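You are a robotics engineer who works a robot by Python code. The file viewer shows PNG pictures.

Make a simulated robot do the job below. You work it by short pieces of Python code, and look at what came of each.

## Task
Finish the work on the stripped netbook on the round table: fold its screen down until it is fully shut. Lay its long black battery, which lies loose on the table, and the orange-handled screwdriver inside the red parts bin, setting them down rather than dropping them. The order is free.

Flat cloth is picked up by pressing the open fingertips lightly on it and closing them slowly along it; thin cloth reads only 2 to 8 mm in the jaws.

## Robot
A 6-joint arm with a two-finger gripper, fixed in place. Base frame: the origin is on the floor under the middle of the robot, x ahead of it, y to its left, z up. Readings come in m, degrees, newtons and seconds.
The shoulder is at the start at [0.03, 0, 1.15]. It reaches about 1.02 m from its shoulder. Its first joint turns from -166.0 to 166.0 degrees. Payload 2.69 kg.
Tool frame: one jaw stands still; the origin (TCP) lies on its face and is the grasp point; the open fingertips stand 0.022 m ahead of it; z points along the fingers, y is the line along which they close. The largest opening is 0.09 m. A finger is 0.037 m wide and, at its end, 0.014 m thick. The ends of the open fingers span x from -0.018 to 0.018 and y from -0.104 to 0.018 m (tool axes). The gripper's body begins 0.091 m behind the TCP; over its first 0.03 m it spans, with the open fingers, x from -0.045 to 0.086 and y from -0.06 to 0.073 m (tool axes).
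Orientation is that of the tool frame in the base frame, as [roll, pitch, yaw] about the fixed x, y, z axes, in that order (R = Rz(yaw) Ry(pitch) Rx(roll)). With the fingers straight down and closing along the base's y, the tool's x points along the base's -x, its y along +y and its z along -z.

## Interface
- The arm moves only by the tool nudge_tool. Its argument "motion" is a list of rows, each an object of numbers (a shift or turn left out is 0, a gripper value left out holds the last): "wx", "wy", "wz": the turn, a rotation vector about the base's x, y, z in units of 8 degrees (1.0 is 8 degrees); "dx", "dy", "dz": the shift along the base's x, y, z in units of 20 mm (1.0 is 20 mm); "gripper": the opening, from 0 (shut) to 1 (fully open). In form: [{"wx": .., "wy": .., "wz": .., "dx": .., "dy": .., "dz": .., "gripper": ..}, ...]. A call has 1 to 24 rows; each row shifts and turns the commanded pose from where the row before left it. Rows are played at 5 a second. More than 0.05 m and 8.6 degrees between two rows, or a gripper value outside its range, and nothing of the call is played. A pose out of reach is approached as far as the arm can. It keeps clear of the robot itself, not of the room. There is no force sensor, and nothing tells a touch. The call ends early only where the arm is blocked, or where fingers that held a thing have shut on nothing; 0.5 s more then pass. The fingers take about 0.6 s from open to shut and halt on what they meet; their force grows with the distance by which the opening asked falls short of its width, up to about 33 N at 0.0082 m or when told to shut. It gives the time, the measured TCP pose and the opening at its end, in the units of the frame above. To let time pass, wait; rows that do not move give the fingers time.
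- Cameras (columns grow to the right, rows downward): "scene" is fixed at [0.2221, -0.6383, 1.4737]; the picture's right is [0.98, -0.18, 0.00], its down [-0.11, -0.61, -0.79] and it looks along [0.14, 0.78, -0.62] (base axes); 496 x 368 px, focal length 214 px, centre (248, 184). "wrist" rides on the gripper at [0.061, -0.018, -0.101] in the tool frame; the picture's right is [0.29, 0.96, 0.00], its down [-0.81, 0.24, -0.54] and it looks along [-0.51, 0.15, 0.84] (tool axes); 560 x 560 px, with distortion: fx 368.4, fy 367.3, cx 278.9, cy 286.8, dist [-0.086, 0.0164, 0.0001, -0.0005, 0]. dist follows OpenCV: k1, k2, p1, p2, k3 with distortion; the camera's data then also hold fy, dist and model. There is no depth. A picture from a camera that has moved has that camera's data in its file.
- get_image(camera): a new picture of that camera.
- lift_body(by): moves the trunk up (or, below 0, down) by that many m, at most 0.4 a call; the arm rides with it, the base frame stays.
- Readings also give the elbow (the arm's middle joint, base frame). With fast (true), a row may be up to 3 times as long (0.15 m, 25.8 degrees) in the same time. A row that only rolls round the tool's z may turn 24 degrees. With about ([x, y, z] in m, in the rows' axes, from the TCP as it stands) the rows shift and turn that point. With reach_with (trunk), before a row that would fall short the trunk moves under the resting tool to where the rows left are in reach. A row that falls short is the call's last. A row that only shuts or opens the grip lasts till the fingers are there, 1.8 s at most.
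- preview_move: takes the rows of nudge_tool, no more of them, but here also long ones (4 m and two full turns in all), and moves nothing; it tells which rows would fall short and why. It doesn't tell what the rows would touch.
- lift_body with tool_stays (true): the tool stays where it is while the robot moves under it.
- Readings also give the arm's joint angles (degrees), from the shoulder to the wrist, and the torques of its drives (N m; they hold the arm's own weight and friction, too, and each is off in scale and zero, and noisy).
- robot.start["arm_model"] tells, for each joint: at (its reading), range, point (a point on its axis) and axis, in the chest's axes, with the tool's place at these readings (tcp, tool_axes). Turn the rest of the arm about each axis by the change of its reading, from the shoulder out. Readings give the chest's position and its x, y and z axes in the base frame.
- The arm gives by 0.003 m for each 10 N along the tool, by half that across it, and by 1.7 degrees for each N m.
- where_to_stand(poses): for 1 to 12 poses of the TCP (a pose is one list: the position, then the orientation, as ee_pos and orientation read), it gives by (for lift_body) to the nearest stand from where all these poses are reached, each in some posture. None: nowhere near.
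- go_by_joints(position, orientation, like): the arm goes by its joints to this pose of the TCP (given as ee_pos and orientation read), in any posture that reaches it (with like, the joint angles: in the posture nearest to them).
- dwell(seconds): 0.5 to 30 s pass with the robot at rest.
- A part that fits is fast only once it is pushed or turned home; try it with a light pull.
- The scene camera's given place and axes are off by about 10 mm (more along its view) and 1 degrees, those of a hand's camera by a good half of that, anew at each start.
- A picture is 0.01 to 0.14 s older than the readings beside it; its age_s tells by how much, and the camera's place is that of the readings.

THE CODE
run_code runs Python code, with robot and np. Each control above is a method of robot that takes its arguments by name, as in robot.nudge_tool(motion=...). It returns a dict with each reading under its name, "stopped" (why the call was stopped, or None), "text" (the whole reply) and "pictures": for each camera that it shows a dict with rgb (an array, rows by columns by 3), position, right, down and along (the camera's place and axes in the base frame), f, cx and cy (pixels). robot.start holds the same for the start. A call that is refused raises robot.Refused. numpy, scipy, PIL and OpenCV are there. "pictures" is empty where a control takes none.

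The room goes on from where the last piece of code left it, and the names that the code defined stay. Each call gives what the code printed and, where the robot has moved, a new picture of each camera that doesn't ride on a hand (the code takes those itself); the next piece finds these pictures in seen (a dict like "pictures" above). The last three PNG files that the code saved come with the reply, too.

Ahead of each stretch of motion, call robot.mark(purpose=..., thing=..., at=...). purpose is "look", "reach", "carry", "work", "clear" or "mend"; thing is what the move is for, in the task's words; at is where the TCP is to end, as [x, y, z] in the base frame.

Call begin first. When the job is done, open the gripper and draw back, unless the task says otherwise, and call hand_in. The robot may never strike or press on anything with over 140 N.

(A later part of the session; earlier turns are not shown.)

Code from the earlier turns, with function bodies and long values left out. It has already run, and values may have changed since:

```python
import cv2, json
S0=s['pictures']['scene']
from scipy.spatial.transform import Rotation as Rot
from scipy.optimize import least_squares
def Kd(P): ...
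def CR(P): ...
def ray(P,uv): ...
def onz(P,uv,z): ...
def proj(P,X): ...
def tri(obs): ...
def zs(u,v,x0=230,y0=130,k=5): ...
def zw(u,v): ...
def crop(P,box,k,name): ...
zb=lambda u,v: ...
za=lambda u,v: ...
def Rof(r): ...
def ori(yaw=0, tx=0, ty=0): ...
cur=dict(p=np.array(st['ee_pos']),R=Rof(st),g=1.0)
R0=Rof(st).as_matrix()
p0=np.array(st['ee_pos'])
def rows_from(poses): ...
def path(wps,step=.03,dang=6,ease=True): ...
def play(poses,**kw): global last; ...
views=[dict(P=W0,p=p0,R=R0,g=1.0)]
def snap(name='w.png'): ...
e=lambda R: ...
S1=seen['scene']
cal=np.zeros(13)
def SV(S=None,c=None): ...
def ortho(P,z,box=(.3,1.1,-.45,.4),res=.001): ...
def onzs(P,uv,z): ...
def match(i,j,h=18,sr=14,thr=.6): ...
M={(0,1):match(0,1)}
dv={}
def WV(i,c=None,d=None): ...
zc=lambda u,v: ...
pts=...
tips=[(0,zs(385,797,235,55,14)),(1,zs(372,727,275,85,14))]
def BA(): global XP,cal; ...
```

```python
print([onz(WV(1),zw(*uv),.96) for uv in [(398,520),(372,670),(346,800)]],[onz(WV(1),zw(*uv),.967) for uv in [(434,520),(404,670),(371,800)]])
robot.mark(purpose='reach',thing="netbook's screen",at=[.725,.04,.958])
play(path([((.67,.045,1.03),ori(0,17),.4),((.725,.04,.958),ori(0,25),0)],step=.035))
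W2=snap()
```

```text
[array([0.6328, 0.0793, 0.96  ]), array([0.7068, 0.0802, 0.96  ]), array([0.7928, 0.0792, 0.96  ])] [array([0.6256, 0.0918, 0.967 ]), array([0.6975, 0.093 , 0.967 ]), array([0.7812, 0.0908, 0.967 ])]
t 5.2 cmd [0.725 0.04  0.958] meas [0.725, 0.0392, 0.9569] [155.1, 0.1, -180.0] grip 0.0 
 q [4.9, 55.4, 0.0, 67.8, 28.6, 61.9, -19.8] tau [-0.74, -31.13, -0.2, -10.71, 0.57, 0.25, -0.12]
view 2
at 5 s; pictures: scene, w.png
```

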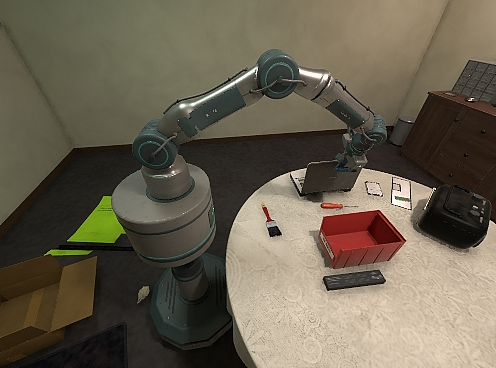

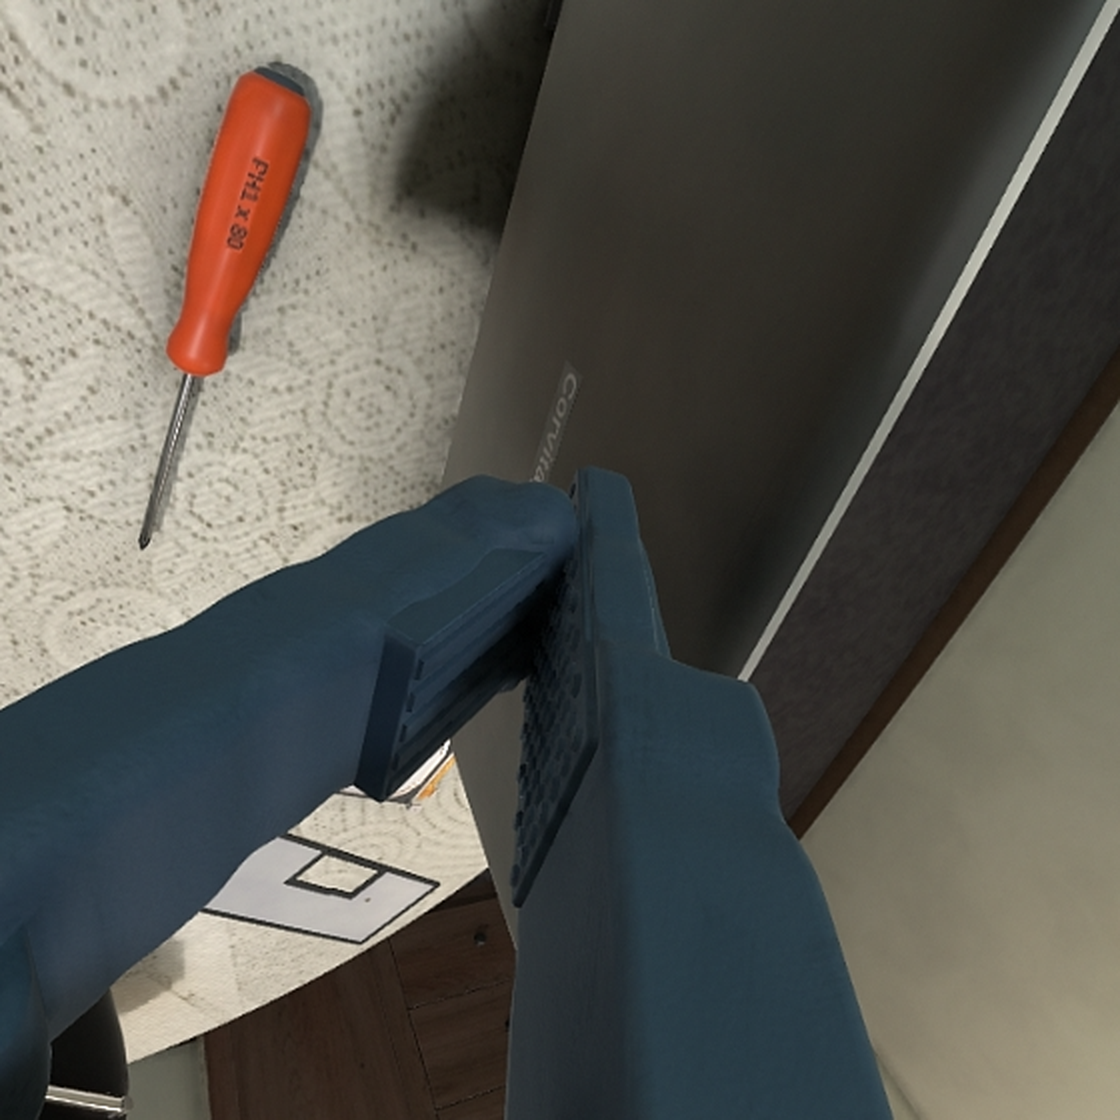

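```python
M[(1,2)]=match(1,2,thr=.5);print(len(M[1,2]))
pts['cov1'][2]=zw(440,884);pts['cov2'][2]=zw(362,944);pts['sdtip'][2]=zw(143,549);pts['sdneck'][2]=zw(195,368)
BA()
def toolpt(uv,x=.018):
    o,r=ray(WV(0,None,np.zeros(6)),zw(*uv));o=R0.T@(o-p0);r=R0.T@r;return o+r*(x-o[0])/r[0]
for uv in [(581,467),(628,476),(642,545),(668,655),(755,687),(780,820),(885,1119),(595,740),(574,510),(550,485),(475,476),(420,505),(320,555),(170,630),(0,708),(545,555),(490,548),(418,645),(388,627),(25,925)]: print(uv,toolpt(uv))
print('lid top',[onz(WV(2),zw(*uv),.968) for uv in [(1106,0),(920,345),(739,678)]])
print('lid bottom',[onz(WV(2),zw(*uv),.783) for uv in [(564,0),(500,250),(443,480)]])
```

```text
15
cost 27.381716936503977 260 cal [ 0.0049  0.0007  0.0008  0.0061 -0.0048 -0.0016 -0.0062  0.0042 -0.0009
 -0.0177  0.0012  0.0156  0.7508] 
sd [0.0026 0.0014 0.0031 0.0028 0.0026 0.0034 0.0067 0.0083 0.0074 0.0086
 0.005  0.0069 0.0025] tail [ 0.2305  0.1141  0.1589  0.3584  0.5306 -1.9261 -0.212   1.1326]
cov1 [1.1724 0.1791 0.7527] [[0.4, -0.0], [-0.2, 0.0], [0.0, -0.1], [0.2, -0.1]]
cov2 [1.2421 0.1276 0.7517] [[-0.3, 0.4], [-0.6, 0.7], [-0.2, 0.3], [0.3, -0.3]]
cov3 [ 1.0178 -0.0159  0.7524] [[0.1, -0.3], [-0.1, -0.1]]
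cov4 [ 1.0846 -0.069   0.753 ] [[0.1, 0.0], [0.1, -0.1]]
brush [0.4041 0.0876 0.7605] [[-0.5, 0.0], [-0.1, 0.1]]
sdtip [ 0.8474 -0.0209  0.7663] [[1.2, 0.2], [-0.8, 0.1], [0.5, -0.3]]
sdneck [ 0.7693 -0.0045  0.7657] [[-0.2, -0.1], [-0.2, -1.0], [0.1, 0.4]]
screw1 [0.6161 0.1351 0.7737] [[0.0, 0.1], [-0.0, -0.1]]
screw2 [0.6205 0.2178 0.7735] [[0.0, 0.2], [-0.0, -0.2]]
btn [0.6246 0.1158 0.7789] [[-0.0, -0.0], [0.0, 0.0]]
tp1 [0.6963 0.2701 0.7796] [[-0.0, -0.3], [0.0, 0.3]]
tp2 [0.7778 0.2711 0.7805] [[0.0, 0.0], [-0.0, -0.0]]
kb [0.862  0.1307 0.7787] [[0.0, 0.4], [-0.0, -0.3]]
lidfar [0.8594 0.0857 0.9652] [[-1.2, -0.3], [0.7, -0.2], [-1.0, 0.3]]
baserear [0.601  0.0984 0.7756] [[-0.1, -0.8], [0.1, 0.4], [0.2, -0.1]]
(581, 467) [ 0.018  -0.0002  0.0159]
(628, 476) [0.018  0.0085 0.0178]
(642, 545) [ 0.018   0.0088 -0.006 ]
(668, 655) [ 0.018   0.0096 -0.0314]
(755, 687) [ 0.018   0.0205 -0.0335]
(780, 820) [ 0.018   0.0185 -0.0535]
(885, 1119) [ 0.018   0.0202 -0.0793]
(595, 740) [ 0.018  -0.0001 -0.048 ]
(574, 510) [ 0.018  -0.0016 -0.0007]
(550, 485) [ 0.018  -0.0055  0.0056]
(475, 476) [ 0.018  -0.0172  0.0016]
(420, 505) [ 0.018  -0.0235 -0.0114]
(320, 555) [ 0.018  -0.0322 -0.0287]
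(170, 630) [ 0.018  -0.0413 -0.0465]
(0, 708) [ 0.018  -0.0489 -0.0596]
(545, 555) [ 0.018  -0.0059 -0.0159]
(490, 548) [ 0.018  -0.0132 -0.0177]
(418, 645) [ 0.018  -0.0189 -0.0401]
(388, 627) [ 0.018  -0.0224 -0.0384]
(25, 925) [ 0.018  -0.0379 -0.0755]
lid top [array([0.6247, 0.0802, 0.968 ]), array([0.6698, 0.0796, 0.968 ]), array([0.7361, 0.0806, 0.968 ])]
lid bottom [array([0.6263, 0.091 , 0.783 ]), array([0.7046, 0.0912, 0.783 ]), array([0.7993, 0.0912, 0.783 ])]
at 5 s; pictures: none, as the robot has not moved
```

```python
def lidpose(th,r=.16,t=.007):
    a=np.radians(th);c=np.array([.725,.098+r*np.cos(a)-t*np.sin(a),.785+r*np.sin(a)+t*np.cos(a)])
    R=ori(0,min(25,25*th/95));return (c-R.apply([0,.009,.021]),R,0)
ths=[98,94,90,85,79,73,67,61,55,49,43,37,31,25,20,15,11,7.5,4.5,2,.5]
ps=[lidpose(t) for t in ths];print(ps[0][0],ps[-1][0])
pv=robot.preview_move(motion=rows_from(ps))['text'];print(pv)
if 'every row' in pv:
    robot.mark(purpose='work',thing="netbook's screen",at=[float(x) for x in ps[-1][0]])
    play(ps);W3=snap()
    S=robot.get_image(camera='scene')['pictures']['scene'];crop(S,(275,135,375,215),12,'a.png')
```

```text
[0.725  0.0518 0.9577] [0.725  0.2489 0.8144]
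every row is in reach
t 10.4 cmd [0.725  0.2489 0.8144] meas [0.7233, 0.2474, 0.8132] [179.6, 0.1, -180.0] grip 0.0 
 q [-19.5, 72.6, 0.0, 51.6, 0.3, 55.3, 19.5] tau [-1.23, -34.41, -0.58, -10.4, 0.04, -0.14, -0.16]
view 3
at 10 s; pictures: scene, w.png, a.png
```

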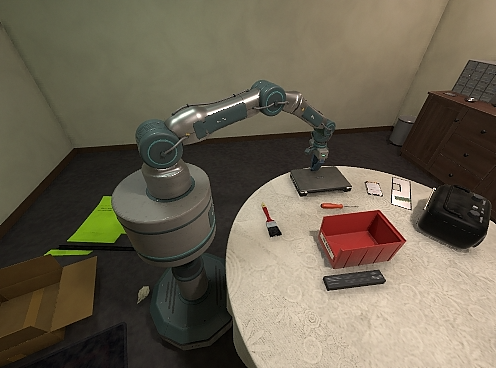

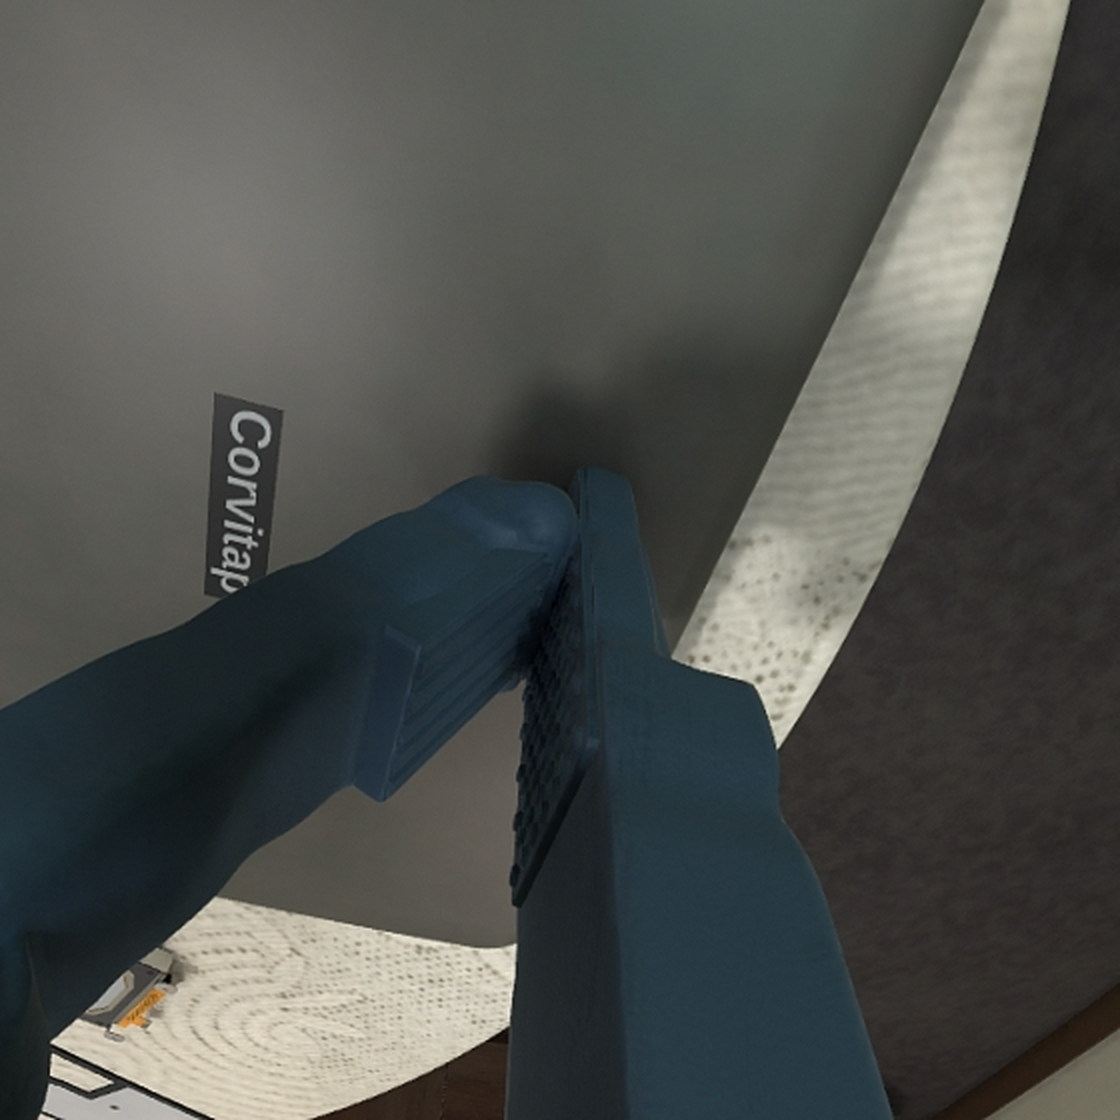

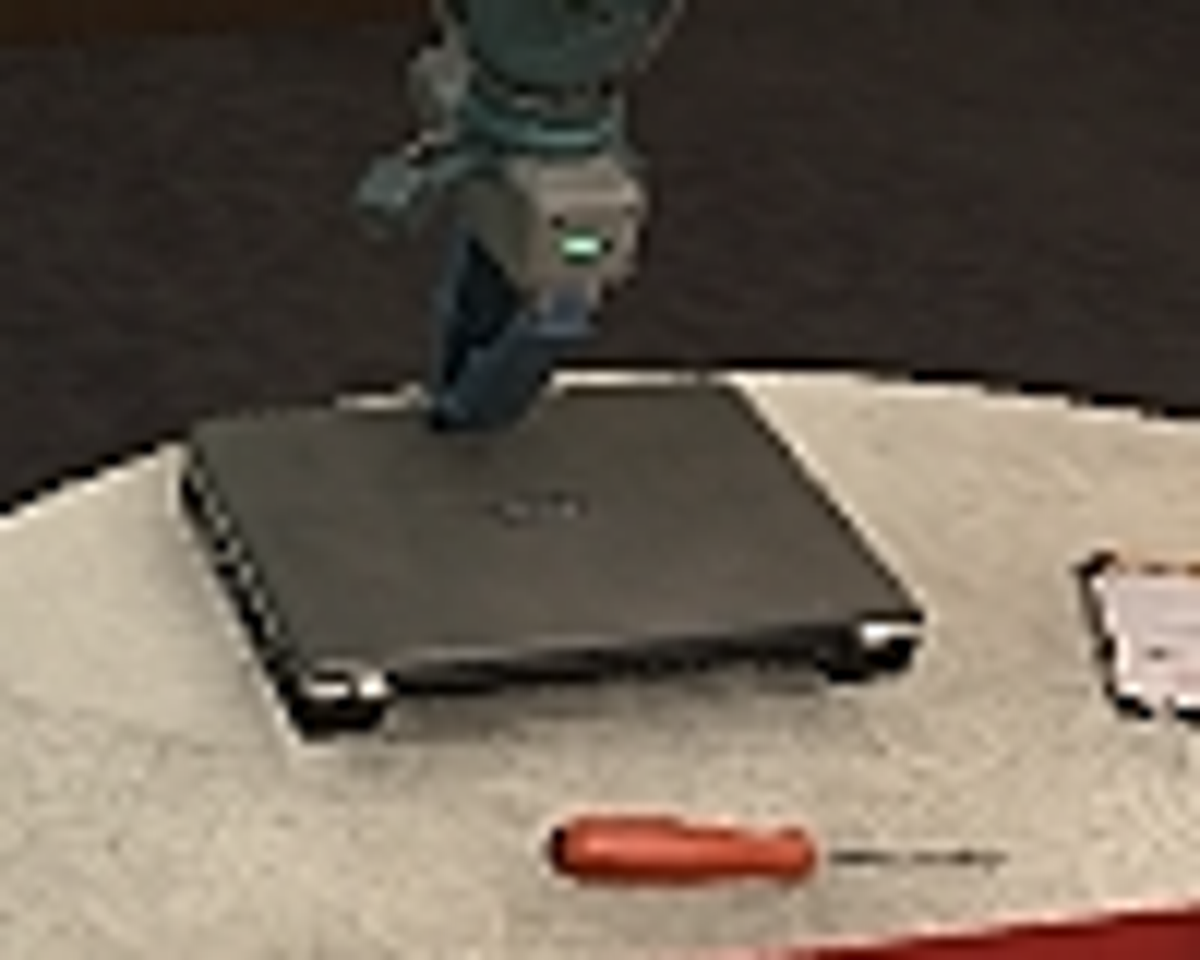

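```python
print([onz(WV(3),zw(*uv),.791) for uv in [(985,0),(800,395),(675,655),(220,898),(460,943)]])
p=cur['p'].copy()
robot.mark(purpose='work',thing="netbook's screen",at=[float(x) for x in p-[0,0,.003]])
play([(p-[0,0,.0015],ori(),0),(p-[0,0,.003],ori(),0)]);W4=snap()
for i in (3,4):
    g=views[i]['P']['rgb'].mean(2)
    print([ (y,380+np.argmax(np.diff(g[y,380:500]))) for y in (20,100,180)])
```

```text
[array([0.6241, 0.2823, 0.791 ]), array([0.6851, 0.2824, 0.791 ]), array([0.7458, 0.2829, 0.791 ]), array([0.8707, 0.1905, 0.791 ]), array([0.8711, 0.2629, 0.791 ])]
t 11.0 cmd [0.725  0.2489 0.8114] meas [0.7235, 0.2481, 0.8124] [179.6, 0.2, -180.0] grip 0.0 
 q [-19.6, 72.9, 0.0, 51.2, 0.3, 55.3, 19.5] tau [-1.69, -32.84, 0.58, -9.92, -0.05, -0.26, -0.15]
view 4
[(20, np.int64(482)), (100, np.int64(445)), (180, np.int64(407))]
[(20, np.int64(481)), (100, np.int64(443)), (180, np.int64(406))]
at 11 s; pictures: scene, w.png
```

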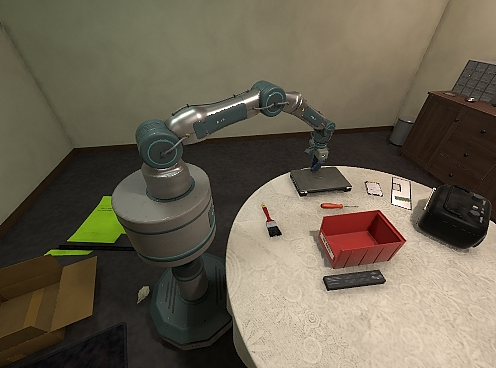

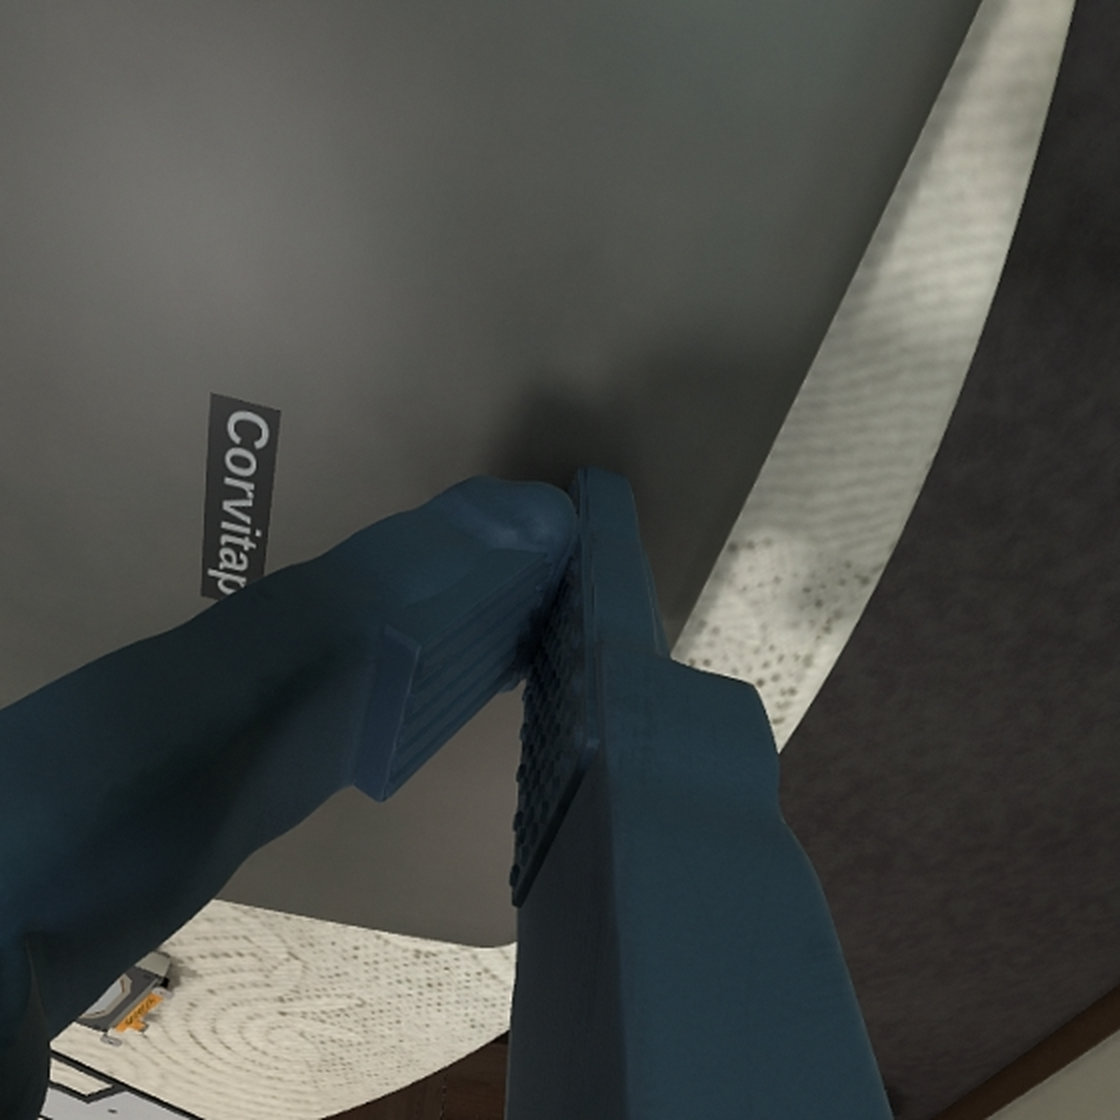

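```python
p=cur['p'].copy()
robot.mark(purpose='work',thing="netbook's screen",at=[float(x) for x in p-[0,0,.003]])
play([(p-[0,0,.0015],ori(),0),(p-[0,0,.003],ori(),0)]);W5=snap()
def edge(g,y,a,b,s=1):
    d=s*np.diff(g[y-1:y+2,a:b].mean(0));k=np.argmax(d);w=np.clip(d[max(k-2,0):k+3],0,None);return round(float(a+max(k-2,0)+(w*np.arange(len(w))).sum()/w.sum()),2)
for i in (3,4,5):
    g=views[i]['P']['rgb'].mean(2)
    print('lid',[edge(g,y,380,500) for y in (20,100,180)],'table',[edge(g,y,440,556,-1) for y in (20,100,180)],'logo',edge(g,240,95,110,-1))
```

```text
t 11.5 cmd [0.725  0.2489 0.8084] meas [0.7235, 0.2481, 0.8124] [179.6, 0.2, -180.0] grip 0.0 
 q [-19.6, 73.0, 0.0, 51.1, 0.3, 55.3, 19.5] tau [-2.3, -29.56, -0.04, -9.2, 0.22, -0.19, -0.15]
view 5
lid [482.01, 444.73, 406.66] table [529.1, 508.23, 482.59] logo 103.83
lid [481.01, 443.48, 405.71] table [531.54, 510.58, 484.67] logo 102.0
lid [481.01, 443.48, 405.72] table [531.6, 510.59, 484.66] logo 101.93
at 12 s; pictures: scene, w.png
```

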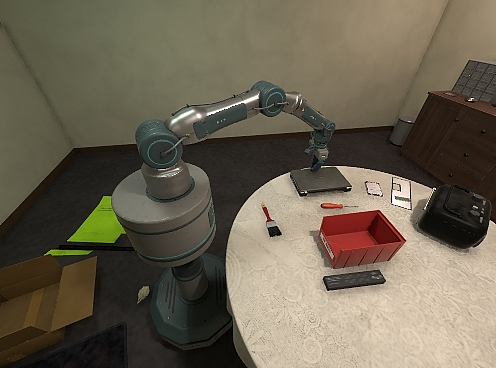

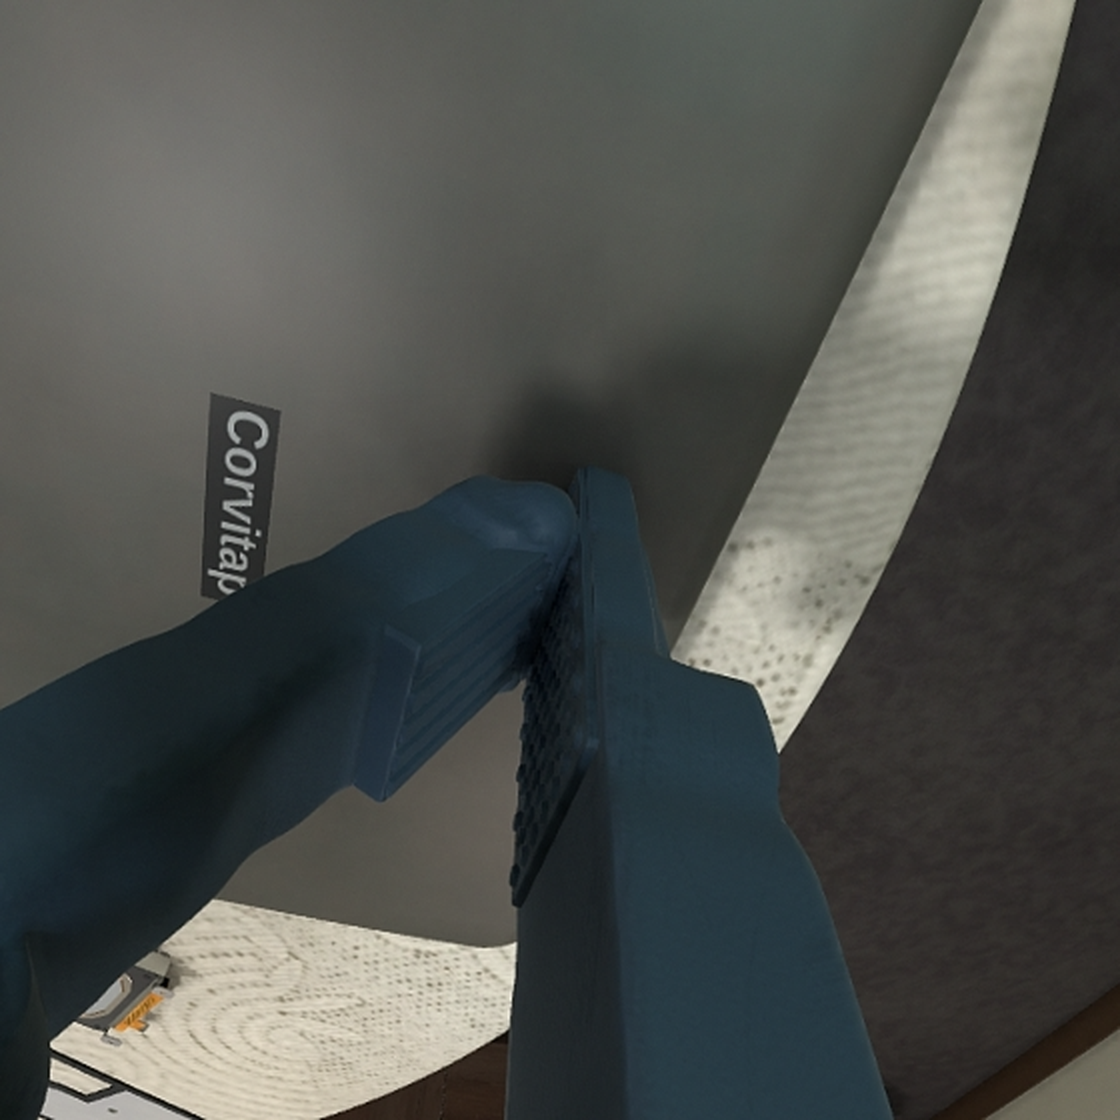

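```python
zt=cal[12];S=SV()
print('sd butt',tri([(WV(1),zw(322,394)),(WV(2),zw(279,86)),(S,za(492,728))]))
for a,b in [((238,82),(311,103)),((215,140),(302,163)),((200,200),(282,222)),((188,270),(252,290)),((182,315),(233,325)),((167,348),(227,362))]:
    A=onz(WV(2),zw(*a),.765);B=onz(WV(2),zw(*b),.765);print((A+B)/2,np.linalg.norm(A-B))
for n,uv,z in [('bin bot near front',(310,812),zt),('bin bot near back',(922,722),zt),('bin floor far back',(690,395),zt+.003),('bin bot far front',(145,460),zt),
 ('bat',(248,1055),zt),('bat',(872,975),zt),('bat top',(205,895),zt+.02),('bat top',(818,822),zt+.02),('bat top',(892,935),zt+.02)]:
    print(n,onz(S,zb(*uv),z))
for h in (.1,.11,.12):
    print(h,[onz(S,zb(*uv),zt+h) for uv in [(1113,503),(815,165),(205,243),(410,612),(1055,512),(800,195)]])
print('W1 bin foot',[onz(WV(1),zw(*uv),zt) for uv in [(46,170),(52,242),(57,342),(63,432),(69,518)]])
```

```text
sd butt (array([0.6723, 0.015 , 0.7653]), [array([ 0.3, -0.5]), array([ 1.7, -2. ]), array([0.5, 0.1])])
[0.6758 0.0133 0.765 ] 0.0218730755115435
[0.6937 0.0105 0.765 ] 0.026666706452034235
[0.7129 0.0069 0.765 ] 0.02582010192552653
[0.7366 0.002  0.765 ] 0.021027253017294408
[ 0.7511 -0.0012  0.765 ] 0.016716887072478443
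[ 0.7643 -0.0039  0.765 ] 0.020162728938647293
bin bot near front [ 0.586  -0.2825  0.7508]
bin bot near back [ 0.8062 -0.2858  0.7508]
bin floor far back [ 0.8083 -0.1478  0.7538]
bin bot far front [ 0.5909 -0.1405  0.7508]
bat [ 0.5307 -0.3528  0.7508]
bat [ 0.7329 -0.3615  0.7508]
bat top [ 0.5307 -0.3126  0.7708]
bat top [ 0.7337 -0.3218  0.7708]
bat top [ 0.7327 -0.3589  0.7708]
0.1 [array([ 0.8357, -0.2747,  0.8508]), array([ 0.8362, -0.1242,  0.8508]), array([ 0.5987, -0.1238,  0.8508]), array([ 0.5952, -0.2753,  0.8508]), array([ 0.815 , -0.2747,  0.8508]), array([ 0.8214, -0.1369,  0.8508])]
0.11 [array([ 0.8257, -0.2804,  0.8608]), array([ 0.8263, -0.1324,  0.8608]), array([ 0.5926, -0.132 ,  0.8608]), array([ 0.5891, -0.281 ,  0.8608]), array([ 0.8054, -0.2805,  0.8608]), array([ 0.8116, -0.1449,  0.8608])]
0.12 [array([ 0.8157, -0.2862,  0.8708]), array([ 0.8163, -0.1406,  0.8708]), array([ 0.5864, -0.1402,  0.8708]), array([ 0.583 , -0.2868,  0.8708]), array([ 0.7958, -0.2863,  0.8708]), array([ 0.8019, -0.1529,  0.8708])]
W1 bin foot [array([ 0.5872, -0.1489,  0.7508]), array([ 0.6251, -0.1474,  0.7508]), array([ 0.6842, -0.1476,  0.7508]), array([ 0.7444, -0.1476,  0.7508]), array([ 0.81  , -0.1481,  0.7508])]
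at 12 s; pictures: none, as the robot has not moved
```

```python
R1=views[1]['R'];p1=views[1]['p']
for uv in [(470,437),(600,440),(480,285),(650,280)]:
    o,r=ray(SV(),zs(*uv,275,85,14));o=R1.T@(o-p1);r=R1.T@r;print('box',o+r*(-.06-o[1])/r[1])
robot.mark(purpose='reach',thing='orange-handled screwdriver',at=[.709,.021,.776])
play(path([((.724,.238,.842),ori(-1,0),0),((.715,.13,.866),ori(-6,2),.3),((.710,.026,.832),ori(-11.3,4),.5)],step=.033))
W6=snap()
S=robot.get_image(camera='scene')['pictures']['scene'];S6=S;crop(S,(280,125,390,225),11,'a.png')
```

```text
box [ 0.0178 -0.06   -0.0962]
box [-0.0167 -0.06   -0.0934]
box [ 0.0234 -0.06   -0.1346]
box [-0.0195 -0.06   -0.1336]
t 14.4 cmd [0.71  0.026 0.832] meas [0.7082, 0.0251, 0.8308] [176.0, -0.1, 168.8] grip 0.0448 
 q [-0.7, 61.7, 0.0, 72.8, 5.8, 44.6, 7.7] tau [-1.66, -31.44, -0.67, -8.99, -0.06, -0.06, -0.12]
view 6
at 14 s; pictures: scene, w.png, a.png
```

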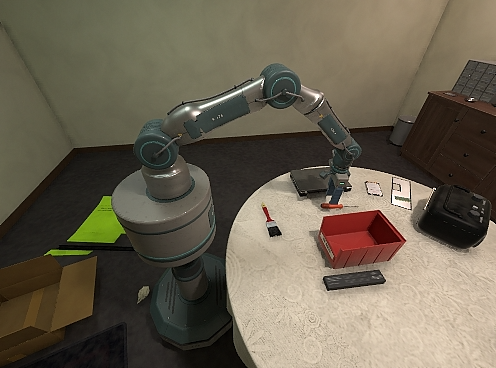

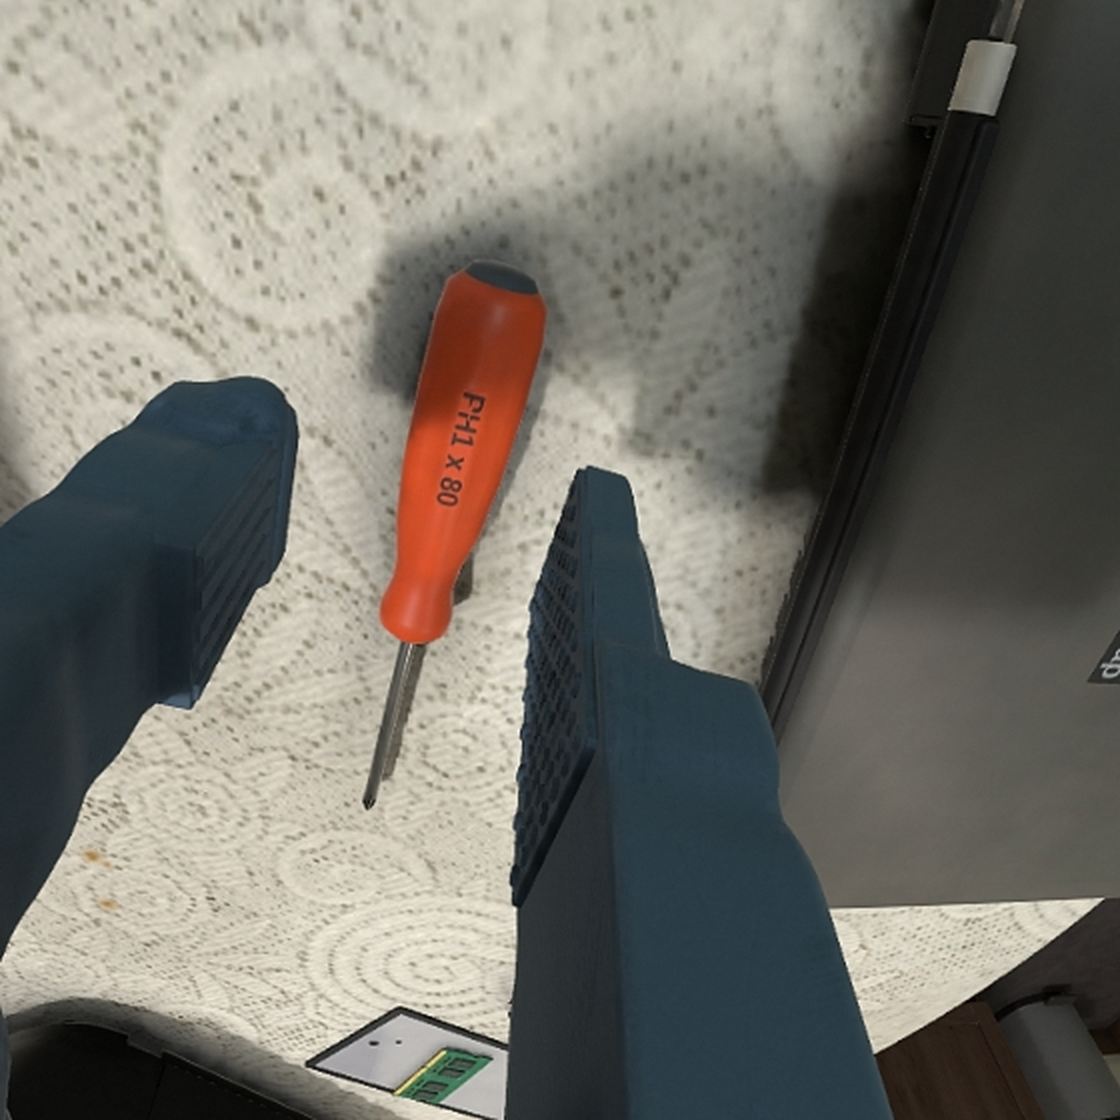

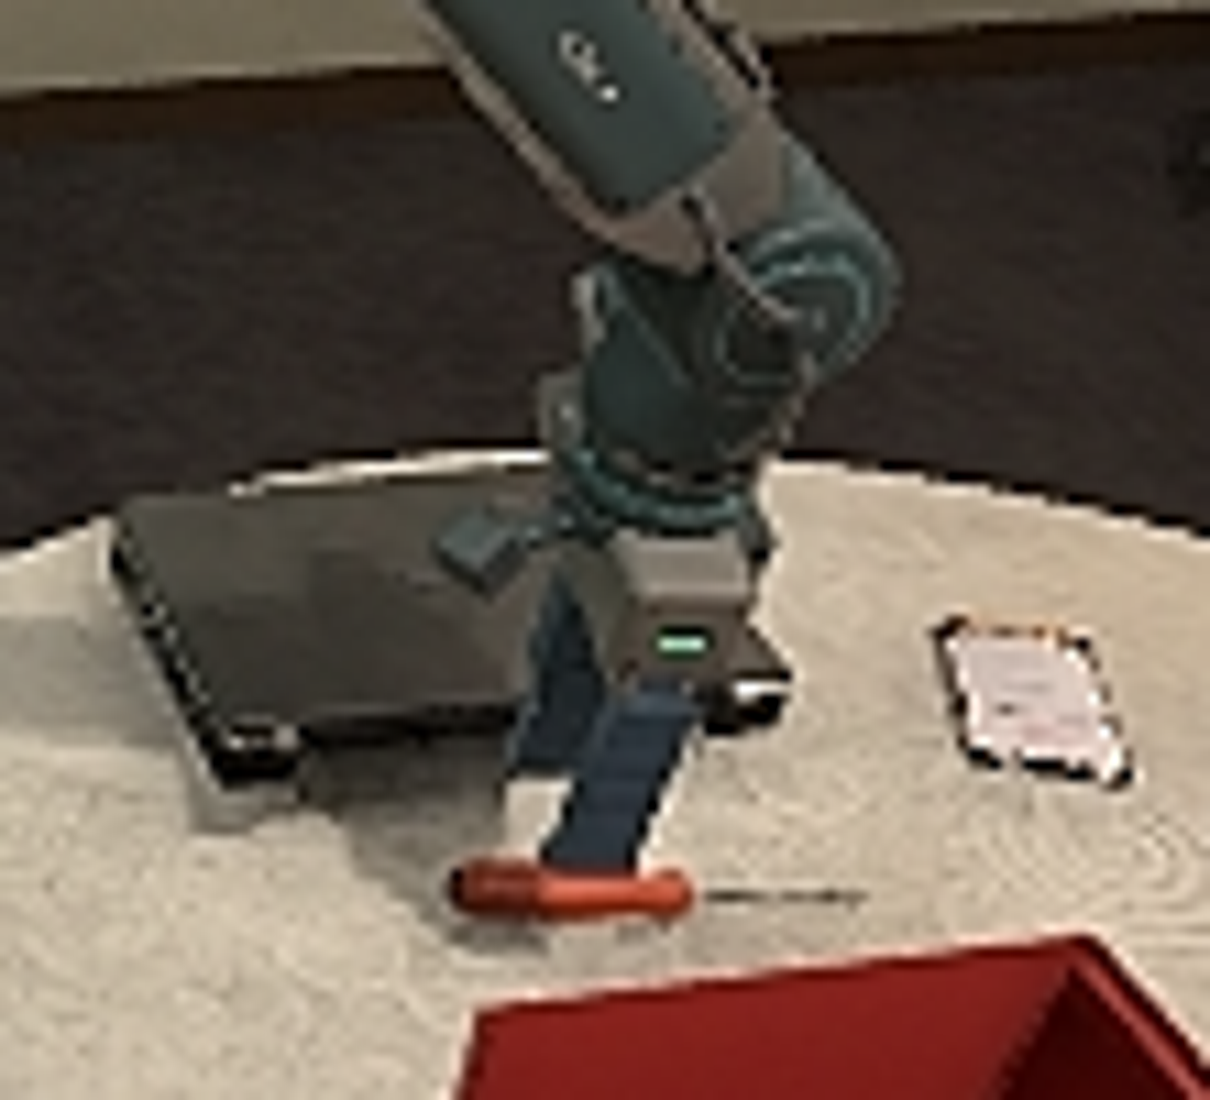

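```python
M[(1,6)]=match(1,6,thr=.5);M[(2,6)]=match(2,6,thr=.6);print(len(M[1,6]),len(M[2,6]))
pts['cov3'][6]=zw(400,1006);pts['cov4'][6]=zw(304,1063);pts['sdtip'][6]=zw(368,809);pts['sdneck'][6]=zw(413,634)
pts['Ts1']={1:zw(100,623),6:zw(93,856)};pts['Ts2']={1:zw(98,656),6:zw(107,904)}
tips.append((6,zs(545,775,280,125,11)))
BA()
for uv in [(298,425),(275,385),(250,377),(175,382),(130,425),(50,490),(0,525),(278,440),(195,547),(157,535)]: print(uv,toolpt(uv))
for uv in [(280,565),(268,585),(192,708)]: print(uv,toolpt(uv,-.018))
print('closed far',toolpt((385,800),-.018),toolpt((515,690),-.018))
for a,b in [((446,283),(545,305)),((421,365),(535,385)),((404,450),(511,470)),((397,535),(480,550)),((380,612),(450,622))]:
    A=onz(WV(6),zw(*a),.7645);B=onz(WV(6),zw(*b),.7645);print((A+B)/2,np.linalg.norm(A-B))
```

```text
48 9
cost 90.87131296721819 418 cal [ 0.0036  0.0008  0.0038  0.0054 -0.0058 -0.0037 -0.0034  0.0026 -0.0022
 -0.0165  0.0023  0.0178  0.7494] 
sd [0.0021 0.0013 0.0023 0.0022 0.0019 0.0029 0.0061 0.0078 0.0072 0.0083
 0.0048 0.0065 0.0021] tail [-0.083   0.0738  0.3705  1.1186  0.7064 -2.0227 -0.2566  1.4719]
cov1 [1.173  0.181  0.7513] [[0.4, -0.1], [-0.2, 0.1], [-0.0, -0.0], [0.2, -0.2]]
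cov2 [1.2428 0.1297 0.7503] [[-0.3, 0.3], [-0.5, 0.7], [-0.2, 0.4], [0.3, -0.4]]
cov3 [ 1.0191 -0.014   0.7499] [[-0.0, -0.3], [-0.1, -0.3], [-0.0, 0.2]]
cov4 [ 1.0857 -0.0674  0.7505] [[-0.0, 0.1], [-0.2, -0.4], [0.2, 0.4]]
brush [0.4062 0.0884 0.7588] [[-0.2, 0.0], [-0.0, 0.1]]
sdtip [ 0.8499 -0.0191  0.7626] [[1.3, 0.3], [-0.4, 0.0], [0.4, -0.3], [-0.0, 0.1]]
sdneck [ 0.7704 -0.0028  0.7647] [[-0.3, -0.4], [-0.2, -0.9], [0.1, 0.6], [-0.0, -0.1]]
screw1 [0.6175 0.1361 0.7723] [[0.0, 0.1], [-0.0, -0.1]]
screw2 [0.6218 0.2186 0.772 ] [[0.0, 0.2], [-0.0, -0.2]]
btn [0.626  0.1169 0.7774] [[-0.0, -0.0], [0.0, 0.0]]
tp1 [0.6973 0.2709 0.7782] [[-0.0, -0.3], [0.0, 0.3]]
tp2 [0.7786 0.272  0.7791] [[0.0, 0.0], [-0.0, -0.0]]
kb [0.8628 0.1322 0.7773] [[0.0, 0.4], [-0.0, -0.3]]
lidfar [0.8603 0.0871 0.9632] [[-1.3, -0.2], [0.7, -0.2], [-1.0, 0.4]]
baserear [0.6024 0.0996 0.774 ] [[-0.0, -0.9], [0.1, 0.4], [0.3, -0.2]]
Ts1 [ 0.9012 -0.1304  0.7496] [[-0.6, 0.1], [0.3, -0.2]]
Ts2 [ 0.9352 -0.1337  0.7495] [[-0.4, -0.1], [0.2, 0.0]]
(298, 425) [ 0.018  -0.0433  0.0027]
(275, 385) [ 0.018  -0.0506  0.0145]
(250, 377) [ 0.018  -0.0547  0.015 ]
(175, 382) [ 0.018  -0.0625  0.006 ]
(130, 425) [ 0.018  -0.0612 -0.01  ]
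(50, 490) [ 0.018  -0.0608 -0.0284]
(0, 525) [ 0.018  -0.0612 -0.0363]
(278, 440) [ 0.018  -0.0442 -0.0035]
(195, 547) [ 0.018  -0.0436 -0.0319]
(157, 535) [ 0.018  -0.0478 -0.0315]
(280, 565) [-0.018  -0.0473  0.0179]
(268, 585) [-0.018  -0.0473  0.0111]
(192, 708) [-0.018  -0.0477 -0.0208]
closed far [-0.018  -0.018  -0.0293] [-0.018  -0.0011 -0.001 ]
[0.6768 0.015  0.7645] 0.021586568570450836
[0.695  0.0122 0.7645] 0.02602884339828939
[0.7165 0.0082 0.7645] 0.026029402479767327
[0.7402 0.004  0.7645] 0.02154765716063163
[ 0.7647 -0.0021  0.7645] 0.019256841045132606
at 14 s; pictures: none, as the robot has not moved
```

```python
OFF=np.array([.0012,.0007,.0011])
Rg=ori(-11.2,10);c=np.array([.707,.0100,.7638])
pg=c-Rg.apply([0,-.0143,.0085])+OFF;print(pg)
robot.mark(purpose='reach',thing='orange-handled screwdriver',at=[float(x) for x in pg])
ps=[(pg+Rg.apply([0,.007,-.040]),ori(-11.2,7),.5),(pg+Rg.apply([0,.005,-.022]),Rg,.5),(pg+Rg.apply([0,.003,-.009]),Rg,.5),(pg+Rg.apply([0,.001,-.002]),Rg,.48),(pg,Rg,.42),(pg,Rg,.32),(pg,Rg,.17)]
play(ps);W7=snap()
```

```text
[0.7106 0.0231 0.7758]
t 16.3 cmd [0.7106 0.0231 0.7758] meas [0.7085, 0.0226, 0.7768] [169.8, 0.0, 168.6] grip 0.0252 
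 q [1.6, 67.5, 0.0, 71.1, 15.5, 40.5, -2.1] tau [-2.22, -31.33, -0.62, -8.5, 0.26, -0.12, -0.12]
view 7
at 16 s; pictures: scene, w.png
```

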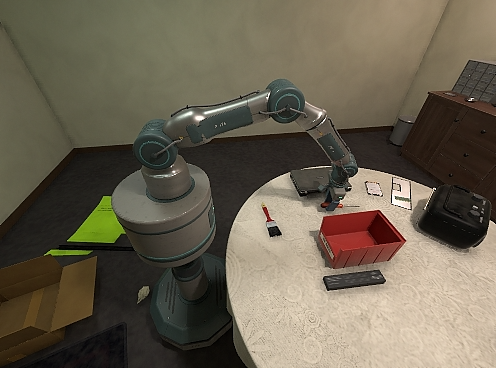

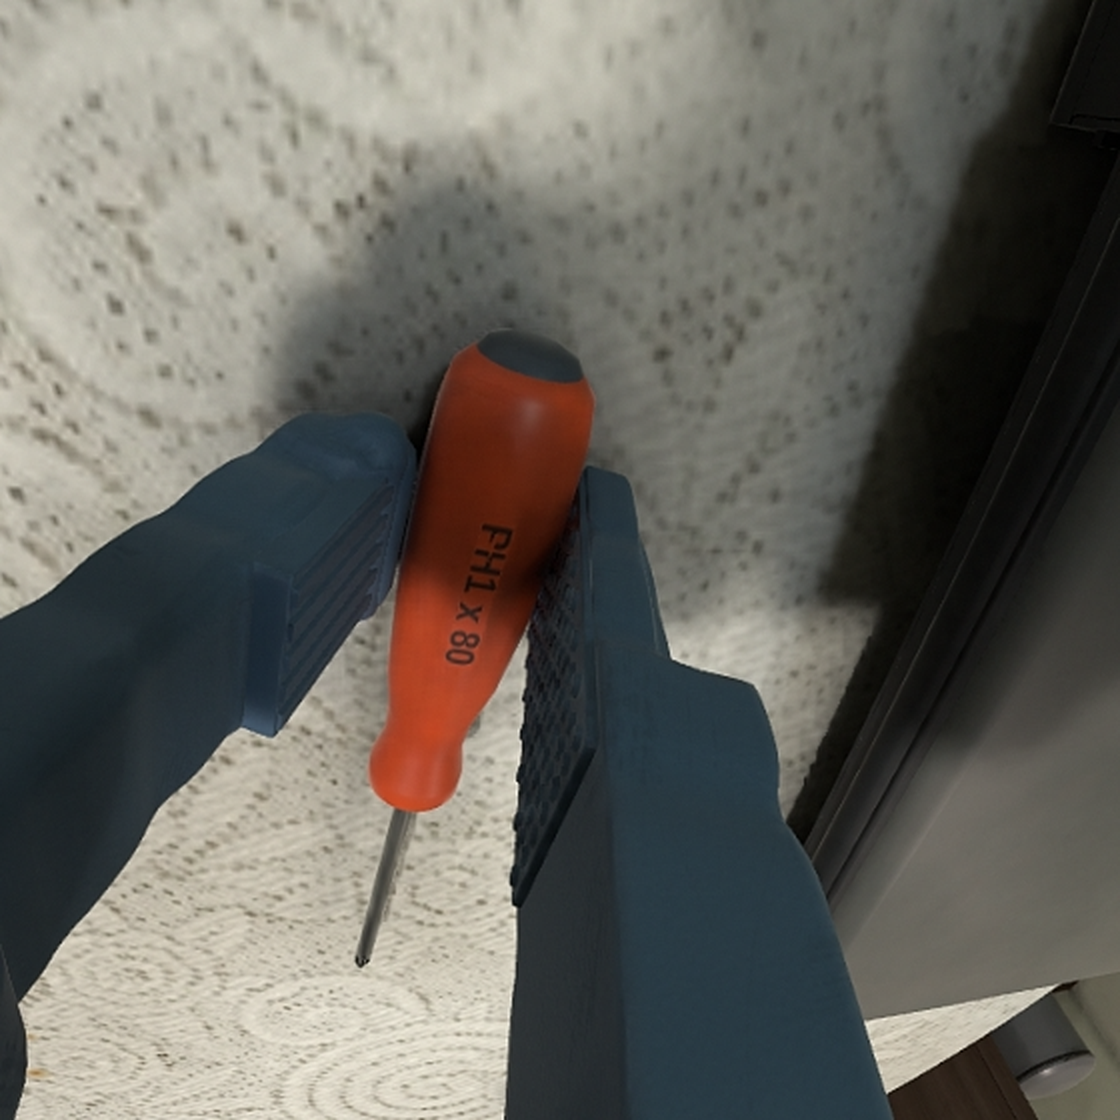

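```python
robot.mark(purpose='carry',thing='orange-handled screwdriver',at=[.645,-.168,.78])
g=.17
play(path([((.706,.015,.835),ori(-10,10),g),((.680,-.07,.922),ori(-5,10),g),((.646,-.19,.925),ori(0,10),g)],step=.03))
W8=snap()
S8=robot.get_image(camera='scene')['pictures']['scene'];crop(S8,(305,170,425,300),9,'a.png')
```

```text
t 19.2 cmd [ 0.646 -0.19   0.925] meas [0.6431, -0.1909, 0.9236] [170.0, 0.1, -179.9] grip 0.0235 
 q [20.8, 51.0, 0.0, 79.6, 11.8, 53.3, -28.3] tau [-1.54, -30.29, -0.08, -10.22, 0.12, -0.08, -0.02]
view 8
at 19 s; pictures: scene, w.png, a.png
```

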